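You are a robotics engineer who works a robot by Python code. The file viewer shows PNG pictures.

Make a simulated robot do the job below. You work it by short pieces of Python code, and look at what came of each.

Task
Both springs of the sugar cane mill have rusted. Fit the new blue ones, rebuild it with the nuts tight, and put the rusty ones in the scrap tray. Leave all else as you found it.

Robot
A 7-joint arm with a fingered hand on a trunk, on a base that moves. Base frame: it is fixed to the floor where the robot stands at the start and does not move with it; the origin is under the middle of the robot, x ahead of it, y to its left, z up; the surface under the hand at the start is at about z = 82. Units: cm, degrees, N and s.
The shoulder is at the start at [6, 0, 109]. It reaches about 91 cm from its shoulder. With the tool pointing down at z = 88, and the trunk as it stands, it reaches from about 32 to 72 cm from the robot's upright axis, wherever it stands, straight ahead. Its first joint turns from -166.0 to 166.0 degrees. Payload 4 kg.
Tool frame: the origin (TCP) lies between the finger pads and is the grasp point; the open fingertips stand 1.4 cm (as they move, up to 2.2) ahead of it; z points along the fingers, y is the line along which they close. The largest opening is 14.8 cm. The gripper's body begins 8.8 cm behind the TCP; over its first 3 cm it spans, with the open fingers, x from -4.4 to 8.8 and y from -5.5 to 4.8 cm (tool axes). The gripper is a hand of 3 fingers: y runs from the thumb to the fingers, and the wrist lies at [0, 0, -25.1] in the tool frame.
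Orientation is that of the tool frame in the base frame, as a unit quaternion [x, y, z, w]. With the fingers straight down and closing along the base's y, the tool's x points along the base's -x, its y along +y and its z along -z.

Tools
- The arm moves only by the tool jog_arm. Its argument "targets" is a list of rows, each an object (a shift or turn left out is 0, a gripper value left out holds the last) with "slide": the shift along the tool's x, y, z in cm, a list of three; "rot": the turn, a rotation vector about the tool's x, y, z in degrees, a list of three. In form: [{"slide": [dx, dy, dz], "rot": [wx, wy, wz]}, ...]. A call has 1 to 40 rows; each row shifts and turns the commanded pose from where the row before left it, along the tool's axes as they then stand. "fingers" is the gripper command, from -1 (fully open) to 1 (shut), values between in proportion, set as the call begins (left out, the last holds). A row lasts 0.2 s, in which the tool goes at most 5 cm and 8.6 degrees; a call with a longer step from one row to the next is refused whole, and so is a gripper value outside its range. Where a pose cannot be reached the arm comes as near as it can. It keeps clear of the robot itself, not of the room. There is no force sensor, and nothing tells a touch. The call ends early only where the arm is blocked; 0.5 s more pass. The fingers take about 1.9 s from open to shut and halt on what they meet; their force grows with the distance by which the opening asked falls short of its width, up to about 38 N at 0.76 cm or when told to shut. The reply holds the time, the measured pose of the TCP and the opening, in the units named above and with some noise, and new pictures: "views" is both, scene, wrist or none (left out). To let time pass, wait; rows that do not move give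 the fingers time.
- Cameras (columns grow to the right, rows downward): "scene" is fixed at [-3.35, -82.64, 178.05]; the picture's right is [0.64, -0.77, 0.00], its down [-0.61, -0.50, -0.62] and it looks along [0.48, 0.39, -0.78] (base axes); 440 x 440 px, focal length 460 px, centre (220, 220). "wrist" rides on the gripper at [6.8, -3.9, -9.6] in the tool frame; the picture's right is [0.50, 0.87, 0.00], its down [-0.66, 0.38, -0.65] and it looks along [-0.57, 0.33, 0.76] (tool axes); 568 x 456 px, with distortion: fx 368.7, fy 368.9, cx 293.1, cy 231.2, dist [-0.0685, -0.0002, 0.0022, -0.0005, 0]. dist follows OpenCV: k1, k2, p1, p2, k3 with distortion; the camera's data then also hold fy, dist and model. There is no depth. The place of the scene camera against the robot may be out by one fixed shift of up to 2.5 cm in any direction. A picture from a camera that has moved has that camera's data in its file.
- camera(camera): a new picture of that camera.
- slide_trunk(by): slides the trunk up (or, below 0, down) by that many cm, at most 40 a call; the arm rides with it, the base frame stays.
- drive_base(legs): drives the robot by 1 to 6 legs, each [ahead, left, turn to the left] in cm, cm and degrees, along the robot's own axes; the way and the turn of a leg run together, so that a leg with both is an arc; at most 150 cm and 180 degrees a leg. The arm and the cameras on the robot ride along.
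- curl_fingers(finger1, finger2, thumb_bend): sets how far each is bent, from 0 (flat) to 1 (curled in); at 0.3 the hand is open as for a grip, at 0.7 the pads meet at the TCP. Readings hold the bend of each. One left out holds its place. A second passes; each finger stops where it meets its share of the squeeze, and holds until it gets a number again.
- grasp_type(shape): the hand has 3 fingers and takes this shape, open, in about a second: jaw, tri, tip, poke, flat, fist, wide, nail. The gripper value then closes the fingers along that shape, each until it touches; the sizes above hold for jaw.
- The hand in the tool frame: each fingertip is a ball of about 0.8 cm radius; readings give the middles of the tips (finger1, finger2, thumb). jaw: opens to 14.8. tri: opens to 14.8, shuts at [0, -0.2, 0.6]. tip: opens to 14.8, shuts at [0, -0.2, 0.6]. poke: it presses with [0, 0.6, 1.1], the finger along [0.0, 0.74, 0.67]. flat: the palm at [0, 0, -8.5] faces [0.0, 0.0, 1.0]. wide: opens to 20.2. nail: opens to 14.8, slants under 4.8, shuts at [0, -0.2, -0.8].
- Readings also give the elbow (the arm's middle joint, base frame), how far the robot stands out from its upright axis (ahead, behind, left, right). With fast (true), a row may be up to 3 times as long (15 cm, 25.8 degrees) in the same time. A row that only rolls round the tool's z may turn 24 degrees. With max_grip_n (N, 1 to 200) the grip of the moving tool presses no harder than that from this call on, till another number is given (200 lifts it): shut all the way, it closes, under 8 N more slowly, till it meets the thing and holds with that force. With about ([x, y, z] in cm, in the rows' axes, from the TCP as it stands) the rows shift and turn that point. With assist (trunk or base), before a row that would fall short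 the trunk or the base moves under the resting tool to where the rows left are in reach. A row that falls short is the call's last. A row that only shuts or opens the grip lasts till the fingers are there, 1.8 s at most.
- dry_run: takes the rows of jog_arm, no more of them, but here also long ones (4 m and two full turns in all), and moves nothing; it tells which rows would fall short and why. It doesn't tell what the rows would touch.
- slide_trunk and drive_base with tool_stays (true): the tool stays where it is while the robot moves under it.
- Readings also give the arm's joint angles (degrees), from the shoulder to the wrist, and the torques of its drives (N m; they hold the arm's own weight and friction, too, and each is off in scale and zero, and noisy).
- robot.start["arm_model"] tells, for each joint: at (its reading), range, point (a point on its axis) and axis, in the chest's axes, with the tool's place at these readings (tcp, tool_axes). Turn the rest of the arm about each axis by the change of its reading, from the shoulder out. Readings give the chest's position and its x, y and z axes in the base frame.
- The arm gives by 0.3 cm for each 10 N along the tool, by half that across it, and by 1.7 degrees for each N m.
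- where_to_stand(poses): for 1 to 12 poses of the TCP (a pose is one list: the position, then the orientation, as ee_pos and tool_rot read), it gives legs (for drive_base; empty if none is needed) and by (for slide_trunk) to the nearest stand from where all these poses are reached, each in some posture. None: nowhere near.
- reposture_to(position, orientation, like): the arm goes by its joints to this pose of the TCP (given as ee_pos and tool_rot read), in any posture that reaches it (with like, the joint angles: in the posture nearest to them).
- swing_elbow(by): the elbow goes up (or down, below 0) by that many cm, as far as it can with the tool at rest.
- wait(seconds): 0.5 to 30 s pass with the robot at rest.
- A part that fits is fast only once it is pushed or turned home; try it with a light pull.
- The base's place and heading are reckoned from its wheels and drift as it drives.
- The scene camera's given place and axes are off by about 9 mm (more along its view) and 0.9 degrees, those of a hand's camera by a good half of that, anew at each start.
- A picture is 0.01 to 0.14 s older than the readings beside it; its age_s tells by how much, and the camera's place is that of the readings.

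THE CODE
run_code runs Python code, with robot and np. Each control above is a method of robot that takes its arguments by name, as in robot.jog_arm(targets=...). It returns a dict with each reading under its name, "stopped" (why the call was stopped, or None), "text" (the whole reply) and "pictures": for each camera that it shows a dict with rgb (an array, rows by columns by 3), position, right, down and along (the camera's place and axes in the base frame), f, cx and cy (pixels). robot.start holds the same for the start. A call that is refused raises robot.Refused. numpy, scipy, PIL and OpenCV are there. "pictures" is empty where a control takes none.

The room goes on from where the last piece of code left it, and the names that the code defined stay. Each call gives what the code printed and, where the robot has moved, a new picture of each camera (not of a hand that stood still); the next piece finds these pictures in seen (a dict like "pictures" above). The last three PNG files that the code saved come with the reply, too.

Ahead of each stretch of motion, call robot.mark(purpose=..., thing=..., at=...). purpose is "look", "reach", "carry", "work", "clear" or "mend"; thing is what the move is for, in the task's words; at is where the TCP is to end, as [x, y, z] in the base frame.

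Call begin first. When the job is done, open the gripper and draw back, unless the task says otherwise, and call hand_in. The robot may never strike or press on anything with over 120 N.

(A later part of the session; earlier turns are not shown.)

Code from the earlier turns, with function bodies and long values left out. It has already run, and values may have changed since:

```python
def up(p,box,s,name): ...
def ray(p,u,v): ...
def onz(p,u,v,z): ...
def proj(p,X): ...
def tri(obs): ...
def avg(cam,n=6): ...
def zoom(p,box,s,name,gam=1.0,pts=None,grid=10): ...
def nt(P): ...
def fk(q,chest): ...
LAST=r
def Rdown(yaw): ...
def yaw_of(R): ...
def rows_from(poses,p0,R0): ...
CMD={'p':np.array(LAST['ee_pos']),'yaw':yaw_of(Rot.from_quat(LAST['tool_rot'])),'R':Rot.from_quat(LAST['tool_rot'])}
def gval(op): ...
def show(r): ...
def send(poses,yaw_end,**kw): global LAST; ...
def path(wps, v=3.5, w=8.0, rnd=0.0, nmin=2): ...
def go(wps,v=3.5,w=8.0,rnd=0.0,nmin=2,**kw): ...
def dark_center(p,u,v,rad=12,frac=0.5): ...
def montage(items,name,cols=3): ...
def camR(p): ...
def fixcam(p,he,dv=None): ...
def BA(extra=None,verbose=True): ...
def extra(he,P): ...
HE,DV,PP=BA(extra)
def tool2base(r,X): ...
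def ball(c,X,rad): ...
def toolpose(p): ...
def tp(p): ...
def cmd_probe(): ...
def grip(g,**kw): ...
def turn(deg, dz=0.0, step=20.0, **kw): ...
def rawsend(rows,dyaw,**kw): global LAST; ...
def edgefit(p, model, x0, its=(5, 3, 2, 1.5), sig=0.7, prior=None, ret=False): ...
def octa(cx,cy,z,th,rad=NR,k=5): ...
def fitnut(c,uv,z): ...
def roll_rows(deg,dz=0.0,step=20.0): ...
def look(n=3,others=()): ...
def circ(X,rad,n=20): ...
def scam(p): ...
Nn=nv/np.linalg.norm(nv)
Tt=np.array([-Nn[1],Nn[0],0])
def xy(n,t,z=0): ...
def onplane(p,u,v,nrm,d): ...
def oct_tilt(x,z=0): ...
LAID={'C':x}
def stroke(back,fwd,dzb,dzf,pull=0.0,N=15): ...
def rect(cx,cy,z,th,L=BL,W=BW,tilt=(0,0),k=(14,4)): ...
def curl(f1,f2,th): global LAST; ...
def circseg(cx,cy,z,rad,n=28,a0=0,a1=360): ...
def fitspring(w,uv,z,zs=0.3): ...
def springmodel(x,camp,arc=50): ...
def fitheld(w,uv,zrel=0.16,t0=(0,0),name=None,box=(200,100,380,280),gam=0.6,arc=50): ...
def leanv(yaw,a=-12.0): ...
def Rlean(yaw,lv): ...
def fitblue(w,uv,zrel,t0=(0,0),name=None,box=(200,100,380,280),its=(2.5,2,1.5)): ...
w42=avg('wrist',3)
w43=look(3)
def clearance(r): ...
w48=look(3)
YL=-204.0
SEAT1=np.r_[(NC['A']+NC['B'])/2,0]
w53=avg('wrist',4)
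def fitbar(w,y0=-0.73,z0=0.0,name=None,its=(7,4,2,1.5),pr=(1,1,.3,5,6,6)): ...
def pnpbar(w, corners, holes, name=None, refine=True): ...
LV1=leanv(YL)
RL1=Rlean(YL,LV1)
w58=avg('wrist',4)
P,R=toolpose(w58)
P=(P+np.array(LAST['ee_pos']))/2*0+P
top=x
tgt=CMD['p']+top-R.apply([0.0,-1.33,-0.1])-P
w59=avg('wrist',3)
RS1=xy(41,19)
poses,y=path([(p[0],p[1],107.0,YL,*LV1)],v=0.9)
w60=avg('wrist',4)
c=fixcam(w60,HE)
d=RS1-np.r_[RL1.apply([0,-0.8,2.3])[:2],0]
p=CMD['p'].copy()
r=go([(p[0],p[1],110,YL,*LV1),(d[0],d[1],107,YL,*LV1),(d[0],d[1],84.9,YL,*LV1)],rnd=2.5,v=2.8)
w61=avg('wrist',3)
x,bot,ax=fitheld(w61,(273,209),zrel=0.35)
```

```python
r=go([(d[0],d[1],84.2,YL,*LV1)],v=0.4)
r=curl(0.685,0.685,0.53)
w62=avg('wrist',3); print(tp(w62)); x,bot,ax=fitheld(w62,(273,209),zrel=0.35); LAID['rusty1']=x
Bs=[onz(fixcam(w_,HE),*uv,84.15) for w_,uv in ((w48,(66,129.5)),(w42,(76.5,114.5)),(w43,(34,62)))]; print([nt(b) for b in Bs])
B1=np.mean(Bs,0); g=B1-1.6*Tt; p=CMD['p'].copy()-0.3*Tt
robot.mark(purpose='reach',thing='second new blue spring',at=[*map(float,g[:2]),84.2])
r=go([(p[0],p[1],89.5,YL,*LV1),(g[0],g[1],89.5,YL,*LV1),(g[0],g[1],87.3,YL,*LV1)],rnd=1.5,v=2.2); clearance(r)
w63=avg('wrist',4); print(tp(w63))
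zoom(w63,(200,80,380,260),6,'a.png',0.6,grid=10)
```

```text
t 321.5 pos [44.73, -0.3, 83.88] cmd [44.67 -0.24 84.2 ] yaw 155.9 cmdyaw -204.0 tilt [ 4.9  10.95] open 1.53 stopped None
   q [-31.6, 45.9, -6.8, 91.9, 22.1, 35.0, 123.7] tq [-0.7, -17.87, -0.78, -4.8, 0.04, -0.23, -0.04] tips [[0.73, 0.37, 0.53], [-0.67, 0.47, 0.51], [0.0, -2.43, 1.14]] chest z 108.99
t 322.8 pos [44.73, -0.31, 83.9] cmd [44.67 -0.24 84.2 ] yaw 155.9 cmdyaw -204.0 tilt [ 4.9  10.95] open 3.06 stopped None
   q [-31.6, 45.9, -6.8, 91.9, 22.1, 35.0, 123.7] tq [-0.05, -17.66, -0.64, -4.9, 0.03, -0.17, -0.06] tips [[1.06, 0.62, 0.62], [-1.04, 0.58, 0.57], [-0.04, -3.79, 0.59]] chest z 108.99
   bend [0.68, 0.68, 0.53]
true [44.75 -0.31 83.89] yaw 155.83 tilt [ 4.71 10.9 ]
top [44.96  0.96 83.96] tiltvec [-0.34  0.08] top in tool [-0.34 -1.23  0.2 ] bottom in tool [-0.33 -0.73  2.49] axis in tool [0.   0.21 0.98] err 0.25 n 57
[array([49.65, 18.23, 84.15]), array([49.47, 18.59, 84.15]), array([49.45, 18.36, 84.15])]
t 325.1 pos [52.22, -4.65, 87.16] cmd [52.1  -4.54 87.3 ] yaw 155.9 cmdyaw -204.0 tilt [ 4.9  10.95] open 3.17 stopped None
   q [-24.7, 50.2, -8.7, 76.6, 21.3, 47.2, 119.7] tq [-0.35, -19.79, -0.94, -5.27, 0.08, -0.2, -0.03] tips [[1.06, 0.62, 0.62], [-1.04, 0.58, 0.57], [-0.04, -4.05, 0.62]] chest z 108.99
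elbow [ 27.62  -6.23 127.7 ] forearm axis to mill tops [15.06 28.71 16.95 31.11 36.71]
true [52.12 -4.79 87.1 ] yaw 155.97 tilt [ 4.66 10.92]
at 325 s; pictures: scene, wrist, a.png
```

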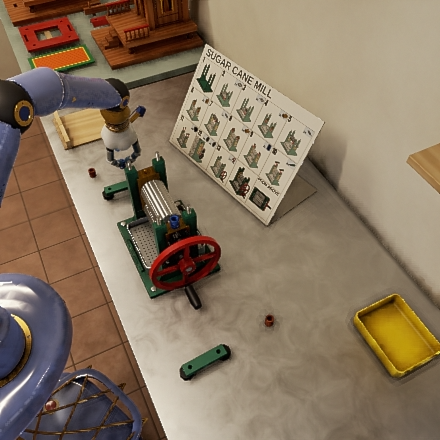

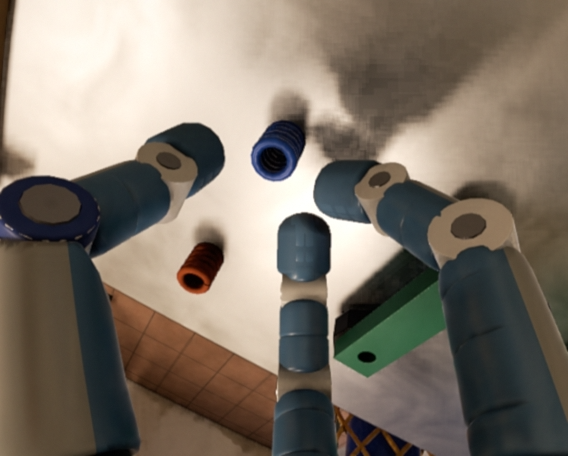

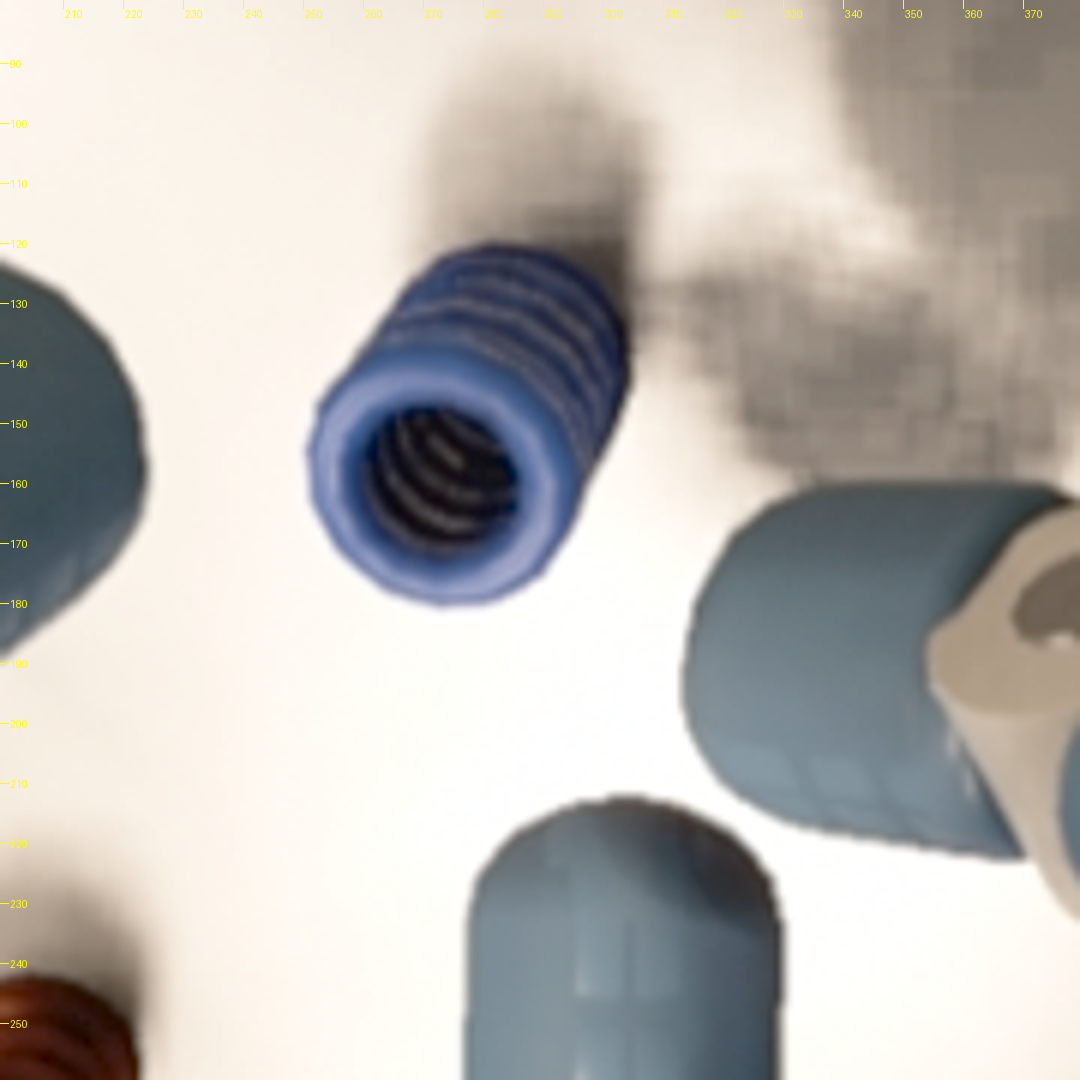

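```python
c=fixcam(w63,HE); P,R=toolpose(w63)
top=onz(c,273.2,159.2,84.22); print(nt(top),nt(onz(c,283.5,140,81.95)))
tgt=CMD['p']+top-R.apply([0.03,-1.36,-0.08])-P; print(tgt)
r=go([(*(tgt-0.25*Tt+[0,0,1.6]),YL,*LV1),(*(tgt-0.2*Tt+[0,0,0.3]),YL,*LV1),(*tgt,YL,*LV1)],v=0.7)
w64=avg('wrist',3); print(tp(w64)); zs=[toolpose(w64)[0][2],r['ee_pos'][2]]
r=curl(0.71,0.71,0.7)
w65=avg('wrist',3); print(tp(w65)); zs+=[toolpose(w65)[0][2],r['ee_pos'][2]]; ZREL=84.22-np.mean(zs); print(ZREL)
montage([(w64,(280,190),50,5.5,.6),(w65,(280,190),50,5.5,.6)],'a.png',2)
```

```text
[49.54 18.6  84.22] [49.45 18.64 81.95]
[52.25 -3.82 84.06]
t 326.9 pos [52.33, -3.98, 83.67] cmd [52.25 -3.82 84.06] yaw 155.9 cmdyaw -204.0 tilt [ 4.9  10.95] open 3.17 stopped None
   q [-25.0, 54.1, -8.2, 75.5, 22.0, 44.4, 119.5] tq [-0.13, -19.76, -1.12, -5.39, 0.05, -0.16, -0.03] tips [[1.06, 0.62, 0.62], [-1.04, 0.58, 0.57], [-0.04, -4.05, 0.62]] chest z 108.99
true [52.31 -4.01 83.73] yaw 155.93 tilt [ 4.75 10.86]
t 328.2 pos [52.34, -3.98, 83.7] cmd [52.25 -3.82 84.06] yaw 155.9 cmdyaw -204.0 tilt [ 4.9  10.95] open 1.63 stopped None
   q [-25.0, 54.0, -8.2, 75.5, 22.0, 44.4, 119.5] tq [-0.2, -19.75, -1.17, -5.08, 0.0, -0.05, -0.01] tips [[0.67, 0.39, 0.51], [-0.77, 0.45, 0.42], [0.03, -2.56, 0.92]] chest z 108.99
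   bend [0.7, 0.7, 0.64]
true [52.37 -4.03 83.71] yaw 155.88 tilt [ 4.73 10.86]
0.5179580554758871
at 328 s; pictures: scene, wrist, t.png, a.png
```

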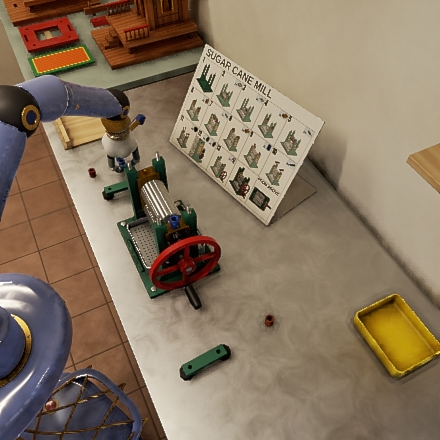

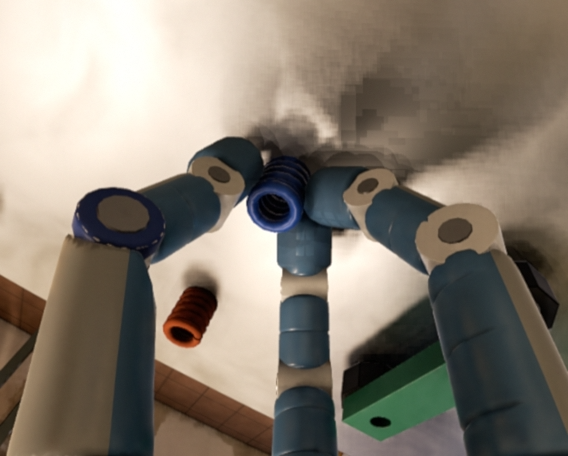

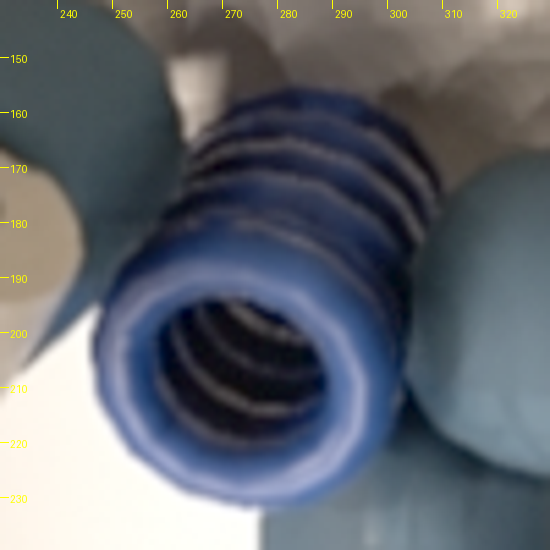

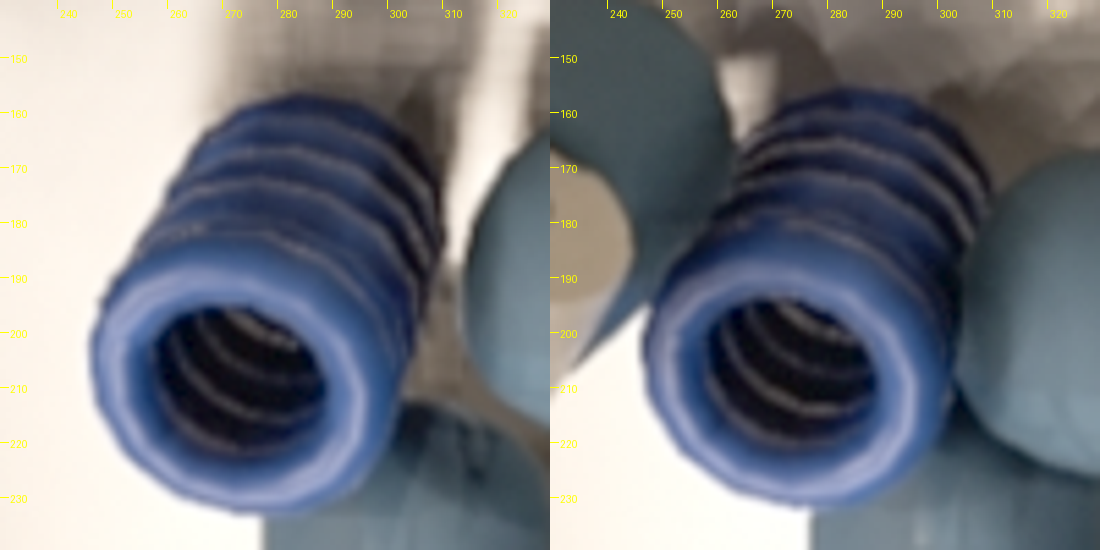

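```python
g=np.array([43.67,-25.27,0]); p=CMD['p'].copy()
robot.mark(purpose='carry',thing='second new blue spring',at=[43.67,-25.27,102.8])
poses,y=path([(p[0],p[1],108,YL,*LV1),(g[0],g[1],110.5,YL,*LV1),(g[0],g[1],106.3,YL,*LV1)],rnd=2.5,v=2.6)
r=send([(p+[0,0,0.1],CMD['R'])]+poses,y)
w66=avg('wrist',4); print(tp(w66))
fitblue(w65,(273.5,209),0.42)
x,bot=fitblue(w66,(273.5,208),0.42,name='b.png')
zoom(w66,(200,80,380,270),6,'a.png',0.7,grid=10)
```

```text
t 333.2 pos [43.73, -25.29, 106.01] cmd [ 43.67 -25.27 106.3 ] yaw 155.9 cmdyaw -204.0 tilt [ 4.9  10.95] open 1.45 stopped None
   q [-11.2, 18.2, -17.1, 95.8, 18.6, 64.1, 101.2] tq [-0.48, -12.96, -1.07, -6.31, 0.07, -0.05, 0.0] tips [[0.63, 0.26, 0.57], [-0.59, 0.16, 0.52], [0.01, -2.49, 1.09]] chest z 108.99
true [ 43.68 -25.4  106.  ] yaw 155.91 tilt [ 4.81 10.99]
top [49.76 18.6  84.13] bottom [49.63 18.59 81.78] tiltvec [1.19 2.99] in tool top [ 0.18 -1.3  -0.15] bottom [ 0.05 -0.81  2.14] err 0.22 n 34
top [ 50.32  -4.47 106.42] bottom [ 50.49  -4.35 104.08] tiltvec [ 0.89 -4.95] in tool top [ 0.1  -1.29 -0.15] bottom [ 0.27 -0.91  2.16] err 0.39 n 38
at 333 s; pictures: scene, wrist, b.png, a.png
```

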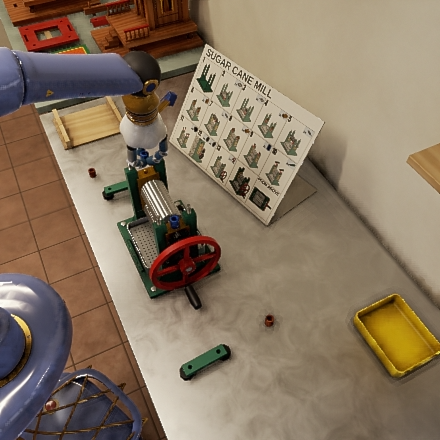

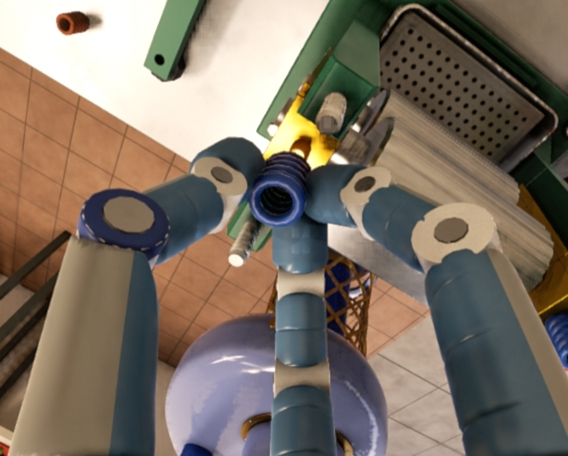

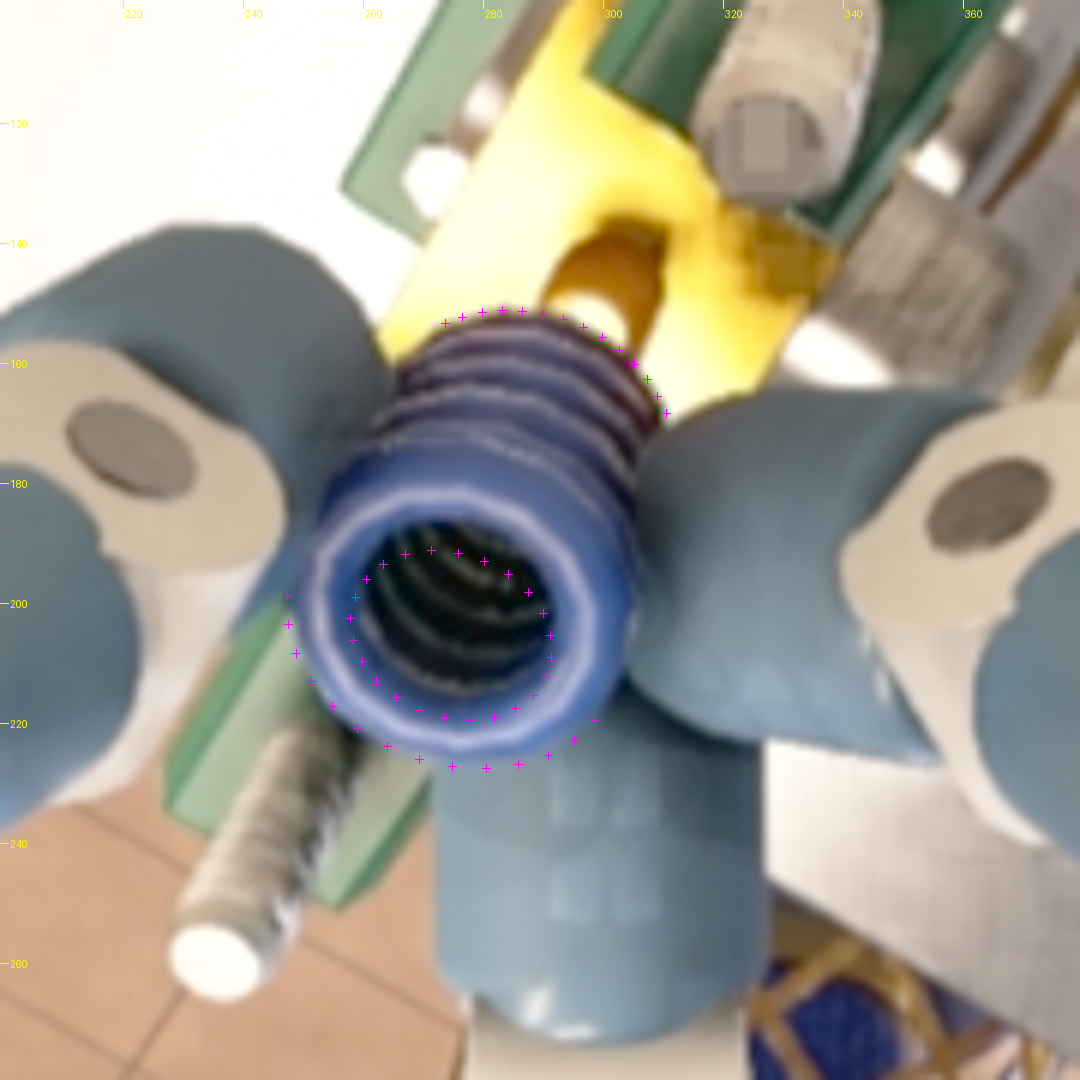

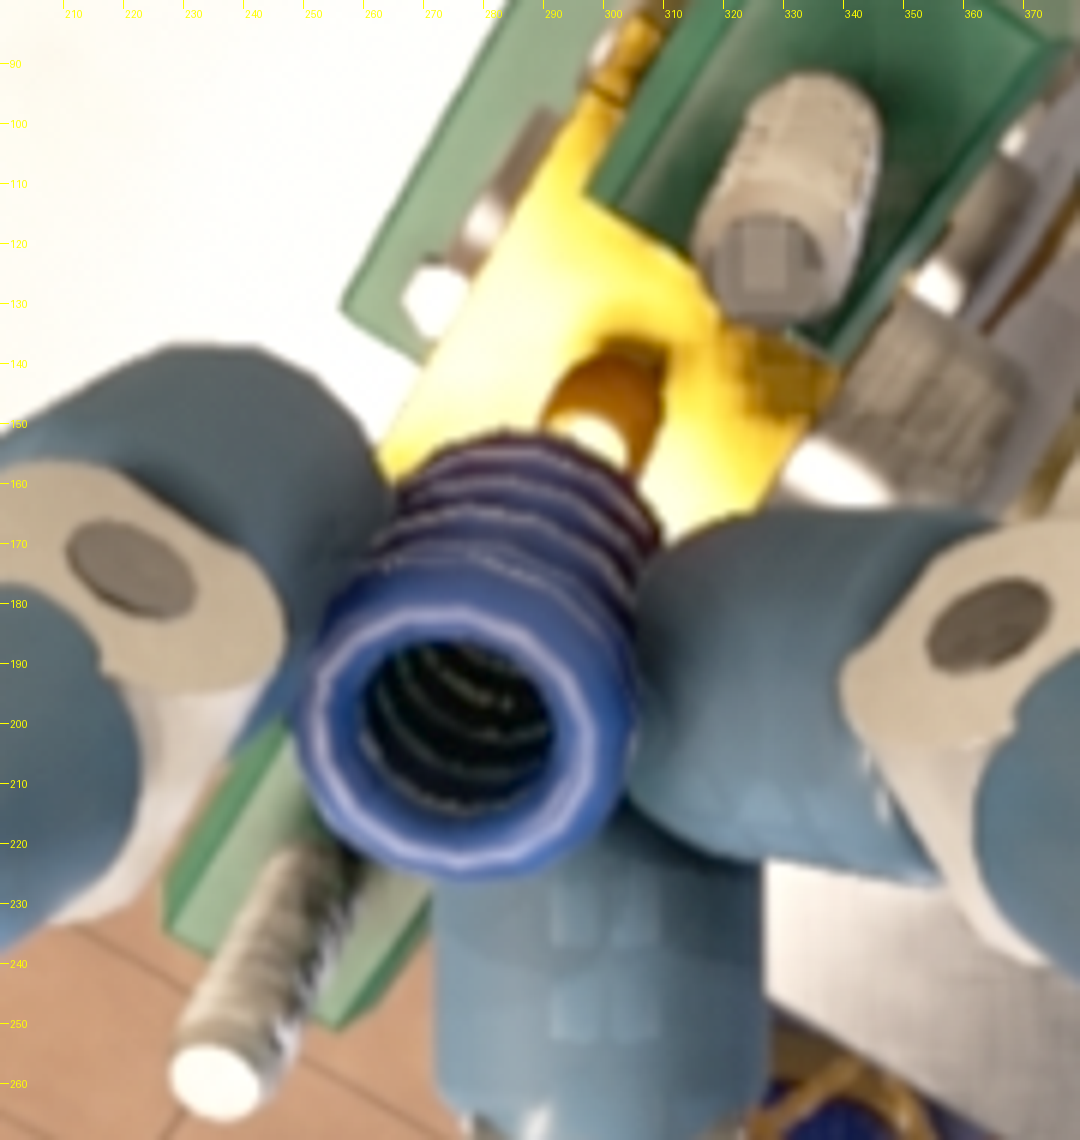

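```python
c=fixcam(w66,HE)
for zr in (0.2,0.3,0.42): x,bot=fitblue(w66,(276,203.5),zr,its=(2,1.5,1.5))
for zr in (0.2,0.3,0.42): fitblue(w64,(273.3,210),zr,its=(2,1.5,1.5))
s1,s2=onz(c,326.5,124,105.6),onz(c,235.5,259.7,105.6)
print('peg',nt(onz(c,300,148.3,100.7)),nt(onz(c,296.7,154.7,101.5)),'studs',nt(s1),nt(s2),nt((s1+s2)/2))
```

```text
top [ 50.41  -4.48 106.2 ] bottom [ 50.32  -4.38 103.86] tiltvec [3.28 0.95] in tool top [ 0.19 -1.23  0.06] bottom [ 0.11 -0.84  2.37] err 0.27 n 32
top [ 50.47  -4.46 106.3 ] bottom [ 50.36  -4.37 103.96] tiltvec [3.15 1.49] in tool top [ 0.25 -1.27 -0.03] bottom [ 0.15 -0.87  2.28] err 0.23 n 32
top [ 50.54  -4.46 106.42] bottom [ 50.41  -4.36 104.08] tiltvec [3.4  1.99] in tool top [ 0.32 -1.3  -0.15] bottom [ 0.2  -0.9   2.16] err 0.22 n 35
top [49.47 18.58 83.93] bottom [49.45 18.56 81.58] tiltvec [-0.09  0.83] in tool top [-0.04 -1.23  0.06] bottom [-0.07 -0.73  2.35] err 0.18 n 33
top [49.57 18.6  84.03] bottom [49.48 18.56 81.68] tiltvec [0.08 2.29] in tool top [ 0.05 -1.27 -0.04] bottom [-0.03 -0.75  2.25] err 0.23 n 38
top [49.65 18.61 84.15] bottom [49.53 18.57 81.8 ] tiltvec [0.19 3.14] in tool top [ 0.13 -1.31 -0.15] bottom [ 0.01 -0.78  2.13] err 0.24 n 41
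peg [ 50.05  -4.45 100.7 ] [ 50.06  -4.43 101.5 ] studs [ 53.32  -4.43 105.6 ] [ 46.75  -4.43 105.6 ] [ 50.03  -4.43 105.6 ]
at 333 s; pictures: none, as the robot has not moved
```

```python
t1=CMD['p']-0.3*Nn-0.05*Tt
r=go([(t1[0],t1[1],105.0,YL,*LV1),(t1[0],t1[1],103.6,YL,*LV1)],v=0.6)
w67=avg('wrist',3); print(tp(w67))
x,bot=fitblue(w67,(276,203.5),0.27,its=(2,1.5,1.5),name='a.png')
```

```text
t 334.7 pos [43.55, -25.37, 103.34] cmd [ 43.38 -25.2  103.6 ] yaw 155.9 cmdyaw -204.0 tilt [ 4.9  10.95] open 1.45 stopped None
   q [-11.0, 19.3, -16.8, 99.2, 19.5, 59.8, 99.7] tq [-0.36, -13.55, -0.98, -5.66, 0.16, -0.12, -0.04] tips [[0.63, 0.26, 0.57], [-0.59, 0.16, 0.52], [0.01, -2.49, 1.09]] chest z 108.99
true [ 43.47 -25.5  103.25] yaw 155.87 tilt [ 4.73 10.89]
top [ 50.25  -4.61 103.52] bottom [ 50.36  -4.61 101.17] tiltvec [-1.02 -2.36] in tool top [ 0.19 -1.29 -0.  ] bottom [ 0.3  -0.81  2.29] err 0.43 n 30
at 335 s; pictures: scene, wrist, a.png
```

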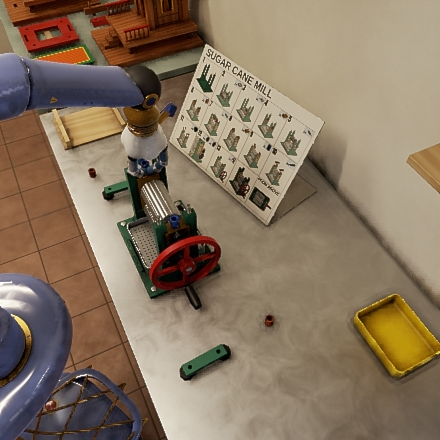

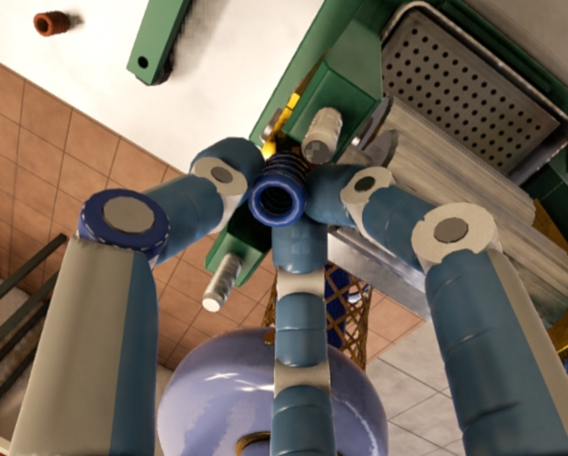

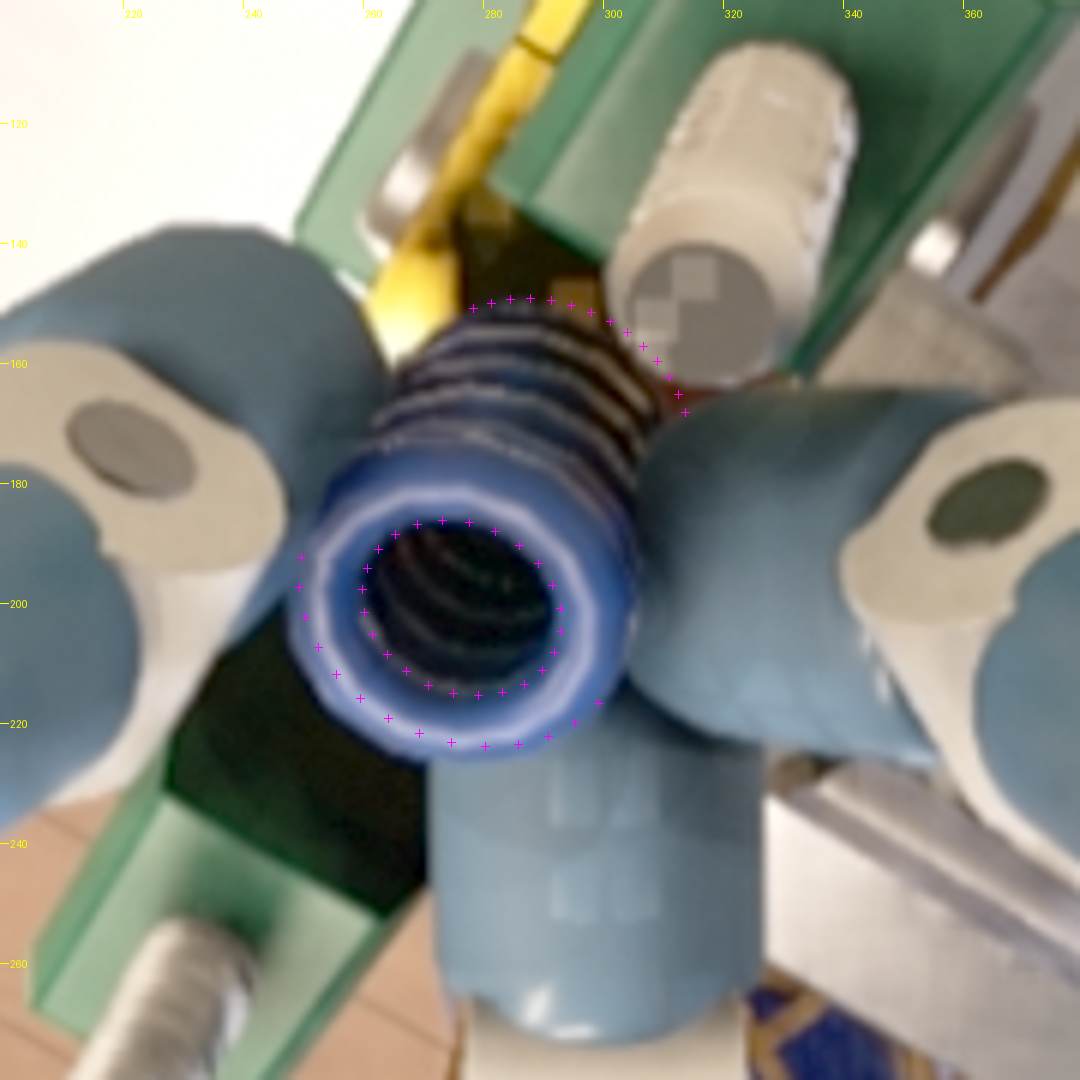

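```python
r=go([(t1[0],t1[1],102.92,YL,*LV1)],v=0.4)
w68=avg('wrist',2); print(tp(w68))
r=curl(0.685,0.685,0.53)
p=CMD['p'].copy()-0.25*Tt
robot.mark(purpose='clear',thing='second new blue spring',at=[float(p[0]),float(p[1]),108.3])
r=go([(p[0],p[1],103.7,YL,*LV1),(p[0]-0.3*Tt[0],p[1]-0.3*Tt[1],108.5,YL,*LV1*0.6)],v=1.6)
w69=avg('wrist',4); print(tp(w69)); zoom(w69,(200,40,400,260),5,'a.png',0.6,grid=20)
```

```text
t 335.8 pos [43.33, -25.31, 102.81] cmd [ 43.38 -25.2  102.92] yaw 155.9 cmdyaw -204.0 tilt [ 4.9  10.95] open 1.45 stopped None
   q [-11.0, 19.5, -16.7, 100.1, 19.8, 58.8, 99.3] tq [0.13, -12.82, -1.02, -5.0, 0.02, -0.05, -0.07] tips [[0.71, 0.32, 0.48], [-0.59, 0.16, 0.52], [0.01, -2.49, 1.09]] chest z 108.99
true [ 43.48 -25.34 102.7 ] yaw 155.93 tilt [ 4.8  10.93]
t 337.1 pos [43.34, -25.32, 102.77] cmd [ 43.38 -25.2  102.92] yaw 155.9 cmdyaw -204.0 tilt [ 4.9  10.95] open 2.95 stopped None
   q [-11.0, 19.5, -16.7, 100.1, 19.8, 58.8, 99.3] tq [-0.31, -13.29, -1.05, -5.77, 0.11, -0.09, -0.04] tips [[1.01, 0.58, 0.68], [-1.02, 0.61, 0.63], [-0.03, -3.68, 0.63]] chest z 108.99
   bend [0.68, 0.68, 0.54]
t 338.6 pos [43.31, -25.72, 108.32] cmd [ 43.15 -25.7  108.5 ] yaw 155.9 cmdyaw -204.0 tilt [2.93 6.63] open 3.12 stopped None
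   q [-13.7, 17.6, -18.1, 92.0, 13.2, 69.2, 105.9] tq [-0.26, -12.56, -0.96, -5.78, 0.08, -0.16, -0.05] tips [[1.01, 0.58, 0.68], [-1.02, 0.61, 0.63], [-0.02, -3.93, 0.6]] chest z 108.99
true [ 43.32 -25.92 108.25] yaw 155.93 tilt [2.94 6.68]
at 339 s; pictures: scene, wrist, a.png
```

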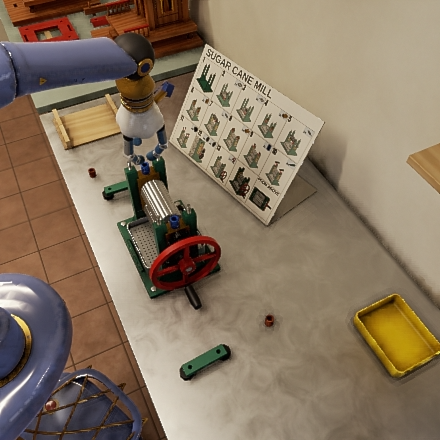

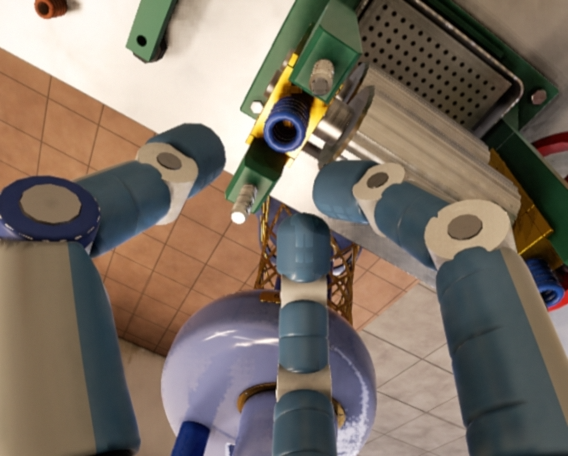

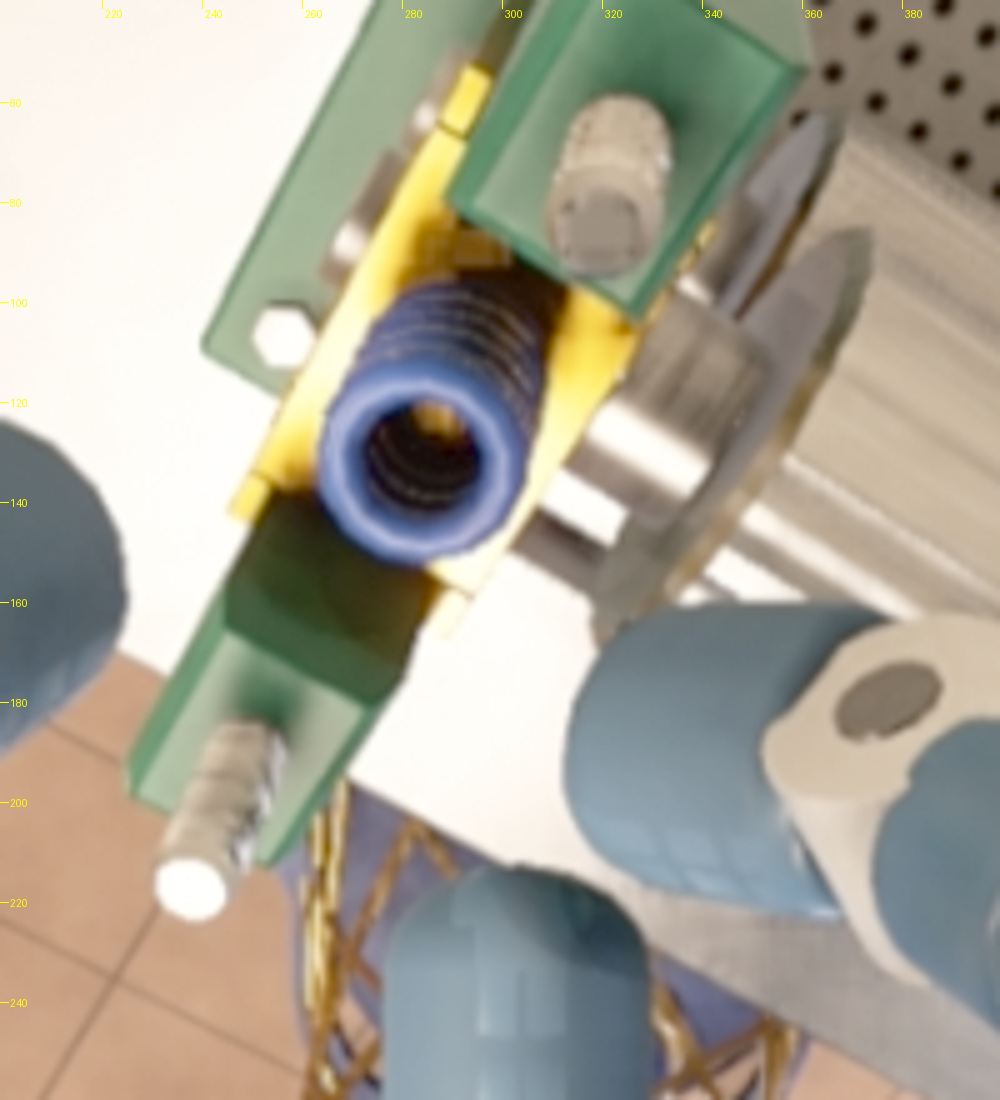

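```python
bx=LAID['bar1']['x']; ya=bx[3]-180
d=bx[:2]-Rdown(ya).apply([0,-0.65,0])[:2]+np.array([-0.06,0.2]); p=CMD['p'].copy()
robot.mark(purpose='reach',thing='left crossbar of the sugar cane mill',at=[*map(float,d),84.8])
r=go([(p[0]+0.8,p[1]+2,110,YL),(d[0],d[1],108,ya),(d[0],d[1],87.5,ya)],rnd=2.5,v=3.0,fingers=gval(6.3),max_grip_n=12)
w70=avg('wrist',3); print(tp(w70)); x=fitbar(w70,y0=-0.65,z0=2.4,name='a.png')
```

```text
t 341.9 pos [45.79, -11.0, 87.18] cmd [ 45.71 -10.94  87.5 ] yaw 154.0 cmdyaw -205.8 tilt [-0.16 -0.2 ] open 6.2 stopped None
   q [-28.2, 43.1, -12.8, 90.0, 11.4, 48.4, 127.0] tq [-0.49, -17.74, -1.5, -4.7, -0.07, -0.13, -0.06] tips [[3.34, 1.88, 0.63], [-3.41, 2.0, 0.51], [-0.02, -3.93, 0.6]] chest z 108.99
true [ 45.84 -11.17  87.24] yaw 153.92 tilt [-0.1  -0.13]
bar [ 46.18 -10.43  84.9  -25.89   0.6   -0.16] nt [46.48  9.02 84.9 ] in tool [-0.01 -0.82  2.33] yaw rel 0.19 err 0.25 n 66
at 342 s; pictures: scene, wrist, a.png
```

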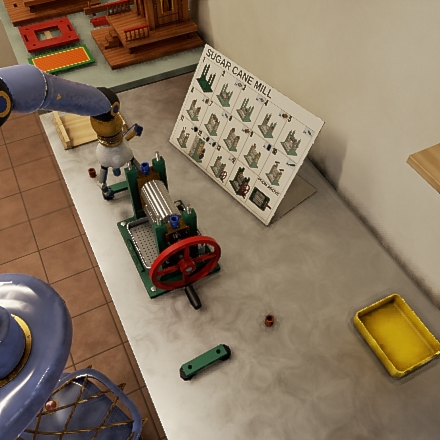

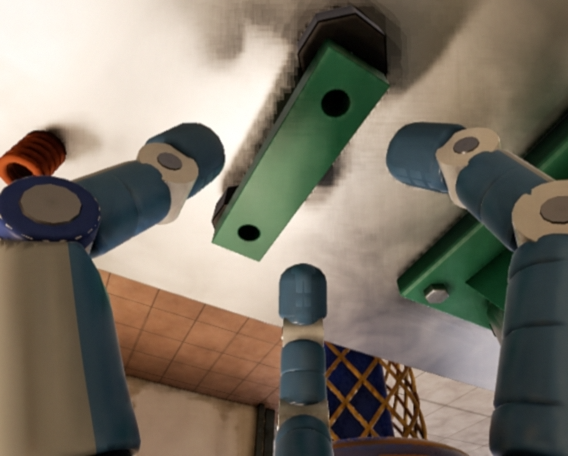

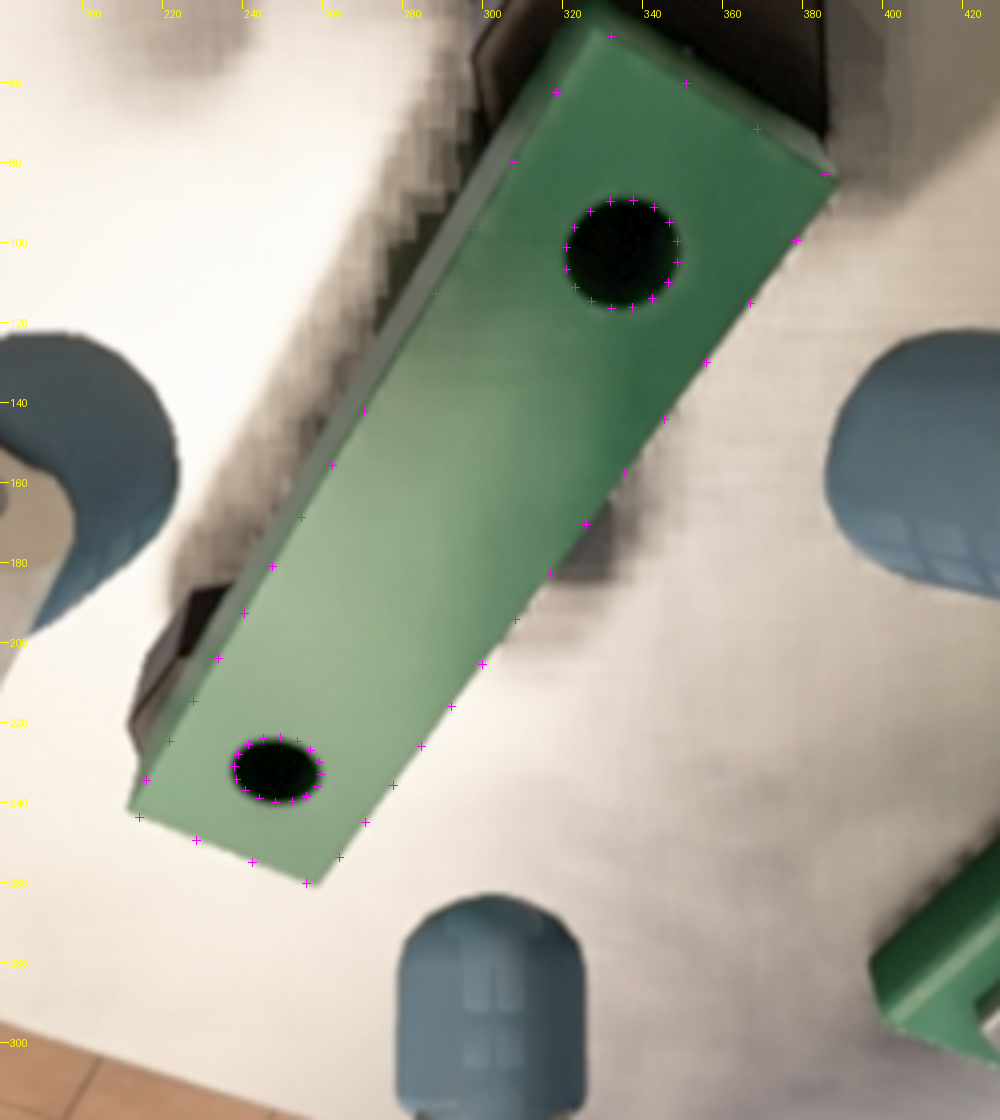

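```python
d=CMD['p']+CMD['R'].apply([0,-0.1,0])
r=go([(d[0],d[1],85.0,ya)],v=1.3)
r=grip(1.0,max_grip_n=12)
g=SEAT1-0.9*Tt+np.array([-0.08,0.1,0]); p=CMD['p'].copy()
robot.mark(purpose='carry',thing='left crossbar of the sugar cane mill',at=[*map(float,g[:2]),104.5])
r=go([(p[0],p[1],110,ya),(g[0],g[1],110,YL),(g[0],g[1],107.6,YL)],rnd=2.0,v=2.4)
w71=avg('wrist',4); print(tp(w71))
zoom(w71,(180,40,430,320),4,'a.png',0.7,grid=20)
```

```text
t 343.2 pos [45.81, -11.07, 84.7] cmd [ 45.76 -10.85  85.  ] yaw 154.0 cmdyaw -205.8 tilt [-0.16 -0.2 ] open 6.2 stopped None
   q [-26.7, 45.5, -10.6, 90.0, 10.3, 45.6, 127.9] tq [-0.85, -18.18, -1.11, -4.79, -0.03, -0.14, 0.0] tips [[3.34, 1.88, 0.63], [-3.41, 2.0, 0.51], [-0.02, -3.93, 0.6]] chest z 108.83
t 344.9 pos [45.79, -11.02, 84.68] cmd [ 45.76 -10.85  85.  ] yaw 154.0 cmdyaw -205.8 tilt [-0.16 -0.2 ] open 2.88 stopped None
   q [-26.8, 45.4, -10.6, 90.1, 10.3, 45.6, 127.9] tq [-0.38, -17.81, -1.13, -5.19, -0.08, -0.05, -0.03] tips [[1.45, 1.11, 0.51], [-1.63, 1.14, 0.55], [0.0, -2.47, 0.58]] chest z 108.83
t 349.1 pos [43.71, -25.08, 107.37] cmd [ 43.66 -24.95 107.6 ] yaw 155.9 cmdyaw -204.0 tilt [-0.16 -0.2 ] open 2.7 stopped None
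   q [-17.4, 20.9, -17.8, 88.3, 6.4, 71.9, 112.6] tq [-0.74, -13.83, -1.07, -6.43, -0.05, -0.09, 0.03] tips [[0.69, 0.85, 0.23], [-0.89, 1.0, 0.15], [0.0, -2.52, 0.68]] chest z 108.83
true [ 43.64 -25.15 107.33] yaw 155.94 tilt [-0.12 -0.21]
at 349 s; pictures: scene, wrist, a.png
```

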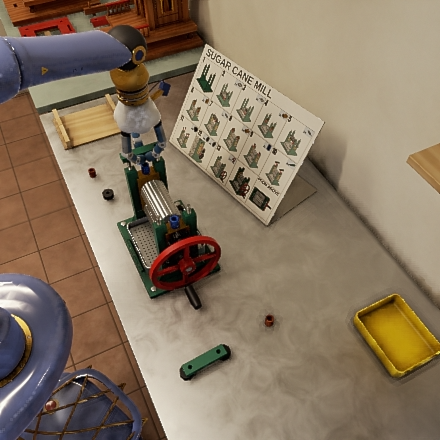

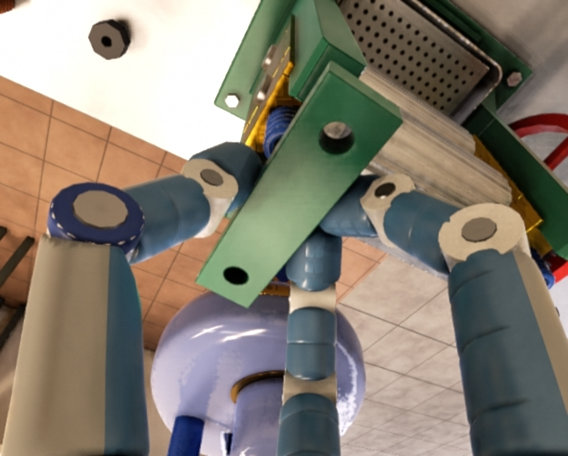

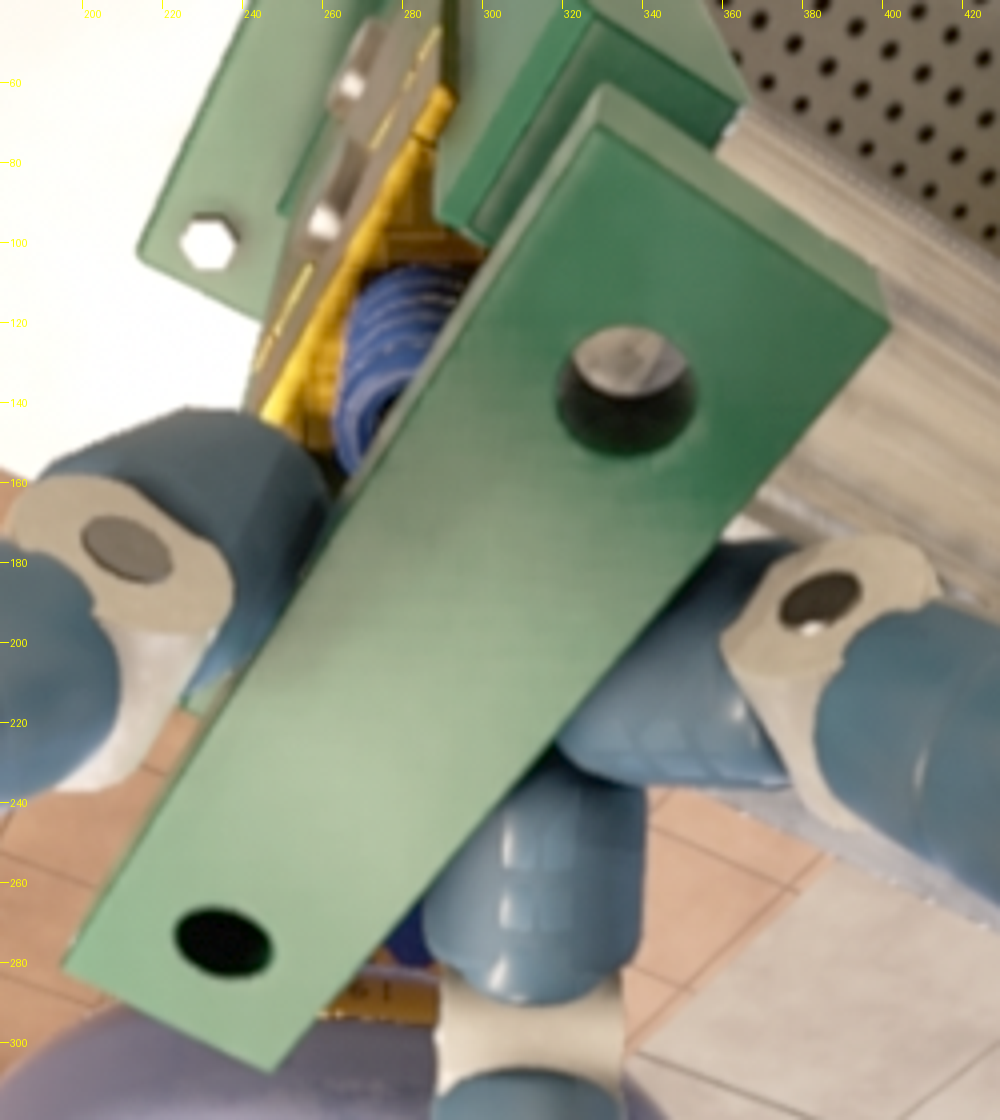

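```python
x,H,Pb=pnpbar(w71,[(329,70),(401.7,120.7),(247.3,307),(194.7,281)],[(336.2,137),(235.2,275)],name='b.png')
c58,c69,c71=[fixcam(w_,HE) for w_ in (w58,w69,w71)]
print('58',[nt(onz(c58,*uv,103.4)) for uv in ((332,40.5),(366.3,63),(302,87))],nt(onz(c58,325.5,92,105.6)),nt(onz(c58,242.3,221.7,105.6)))
print('69',[nt(onz(c69,*uv,103.4)) for uv in ((357,54),(291.5,80.5))],nt(onz(c69,319.7,85.3,105.6)),nt(onz(c69,237.7,217.5,105.6)))
print('71',[nt(onz(c71,*uv,103.4)) for uv in ((328,45.5),(362,66),(296.5,97))])
print('bolt',[nt(onz(c_,*uv,83.55)) for c_,uv in ((c69,(256,106.7)),(fixcam(w53,HE),(233.3,100)),(c71,(231.5,99.7)))])
montage([(w71,(330,80),55,5.3,.6),(w69,(325,70),55,5.3,.6)],'a.png',2)
```

```text
pnp in tool [-0.12 -1.   -0.13 -7.72  0.08  0.61] res 0.69
 refined    [-0.05 -1.05 -0.32 -6.96  1.17  0.16] err 0.35 n 66
 centre [ 44.02 -24.17 107.64] [ 50.03  -4.43 107.64] hole mouths (underside) [ 53.33  -4.58 106.71] [ 46.76  -4.53 106.58] normal tilt [ 1.09 -7.19]
58 [array([ 54.63,  -3.74, 103.4 ]), array([ 54.66,  -5.26, 103.4 ]), array([ 52.57,  -3.67, 103.4 ])] [ 53.5   -4.49 105.6 ] [ 46.92  -4.45 105.6 ]
69 [array([ 54.63,  -5.28, 103.4 ]), array([ 52.47,  -3.68, 103.4 ])] [ 53.47  -4.52 105.6 ] [ 46.87  -4.5  105.6 ]
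71 [array([ 54.49,  -3.79, 103.4 ]), array([ 54.52,  -5.21, 103.4 ]), array([ 52.37,  -3.77, 103.4 ])]
bolt [array([42.78, -2.43, 83.55]), array([42.73, -2.5 , 83.55]), array([42.73, -2.47, 83.55])]
at 349 s; pictures: b.png, t.png, a.png
```

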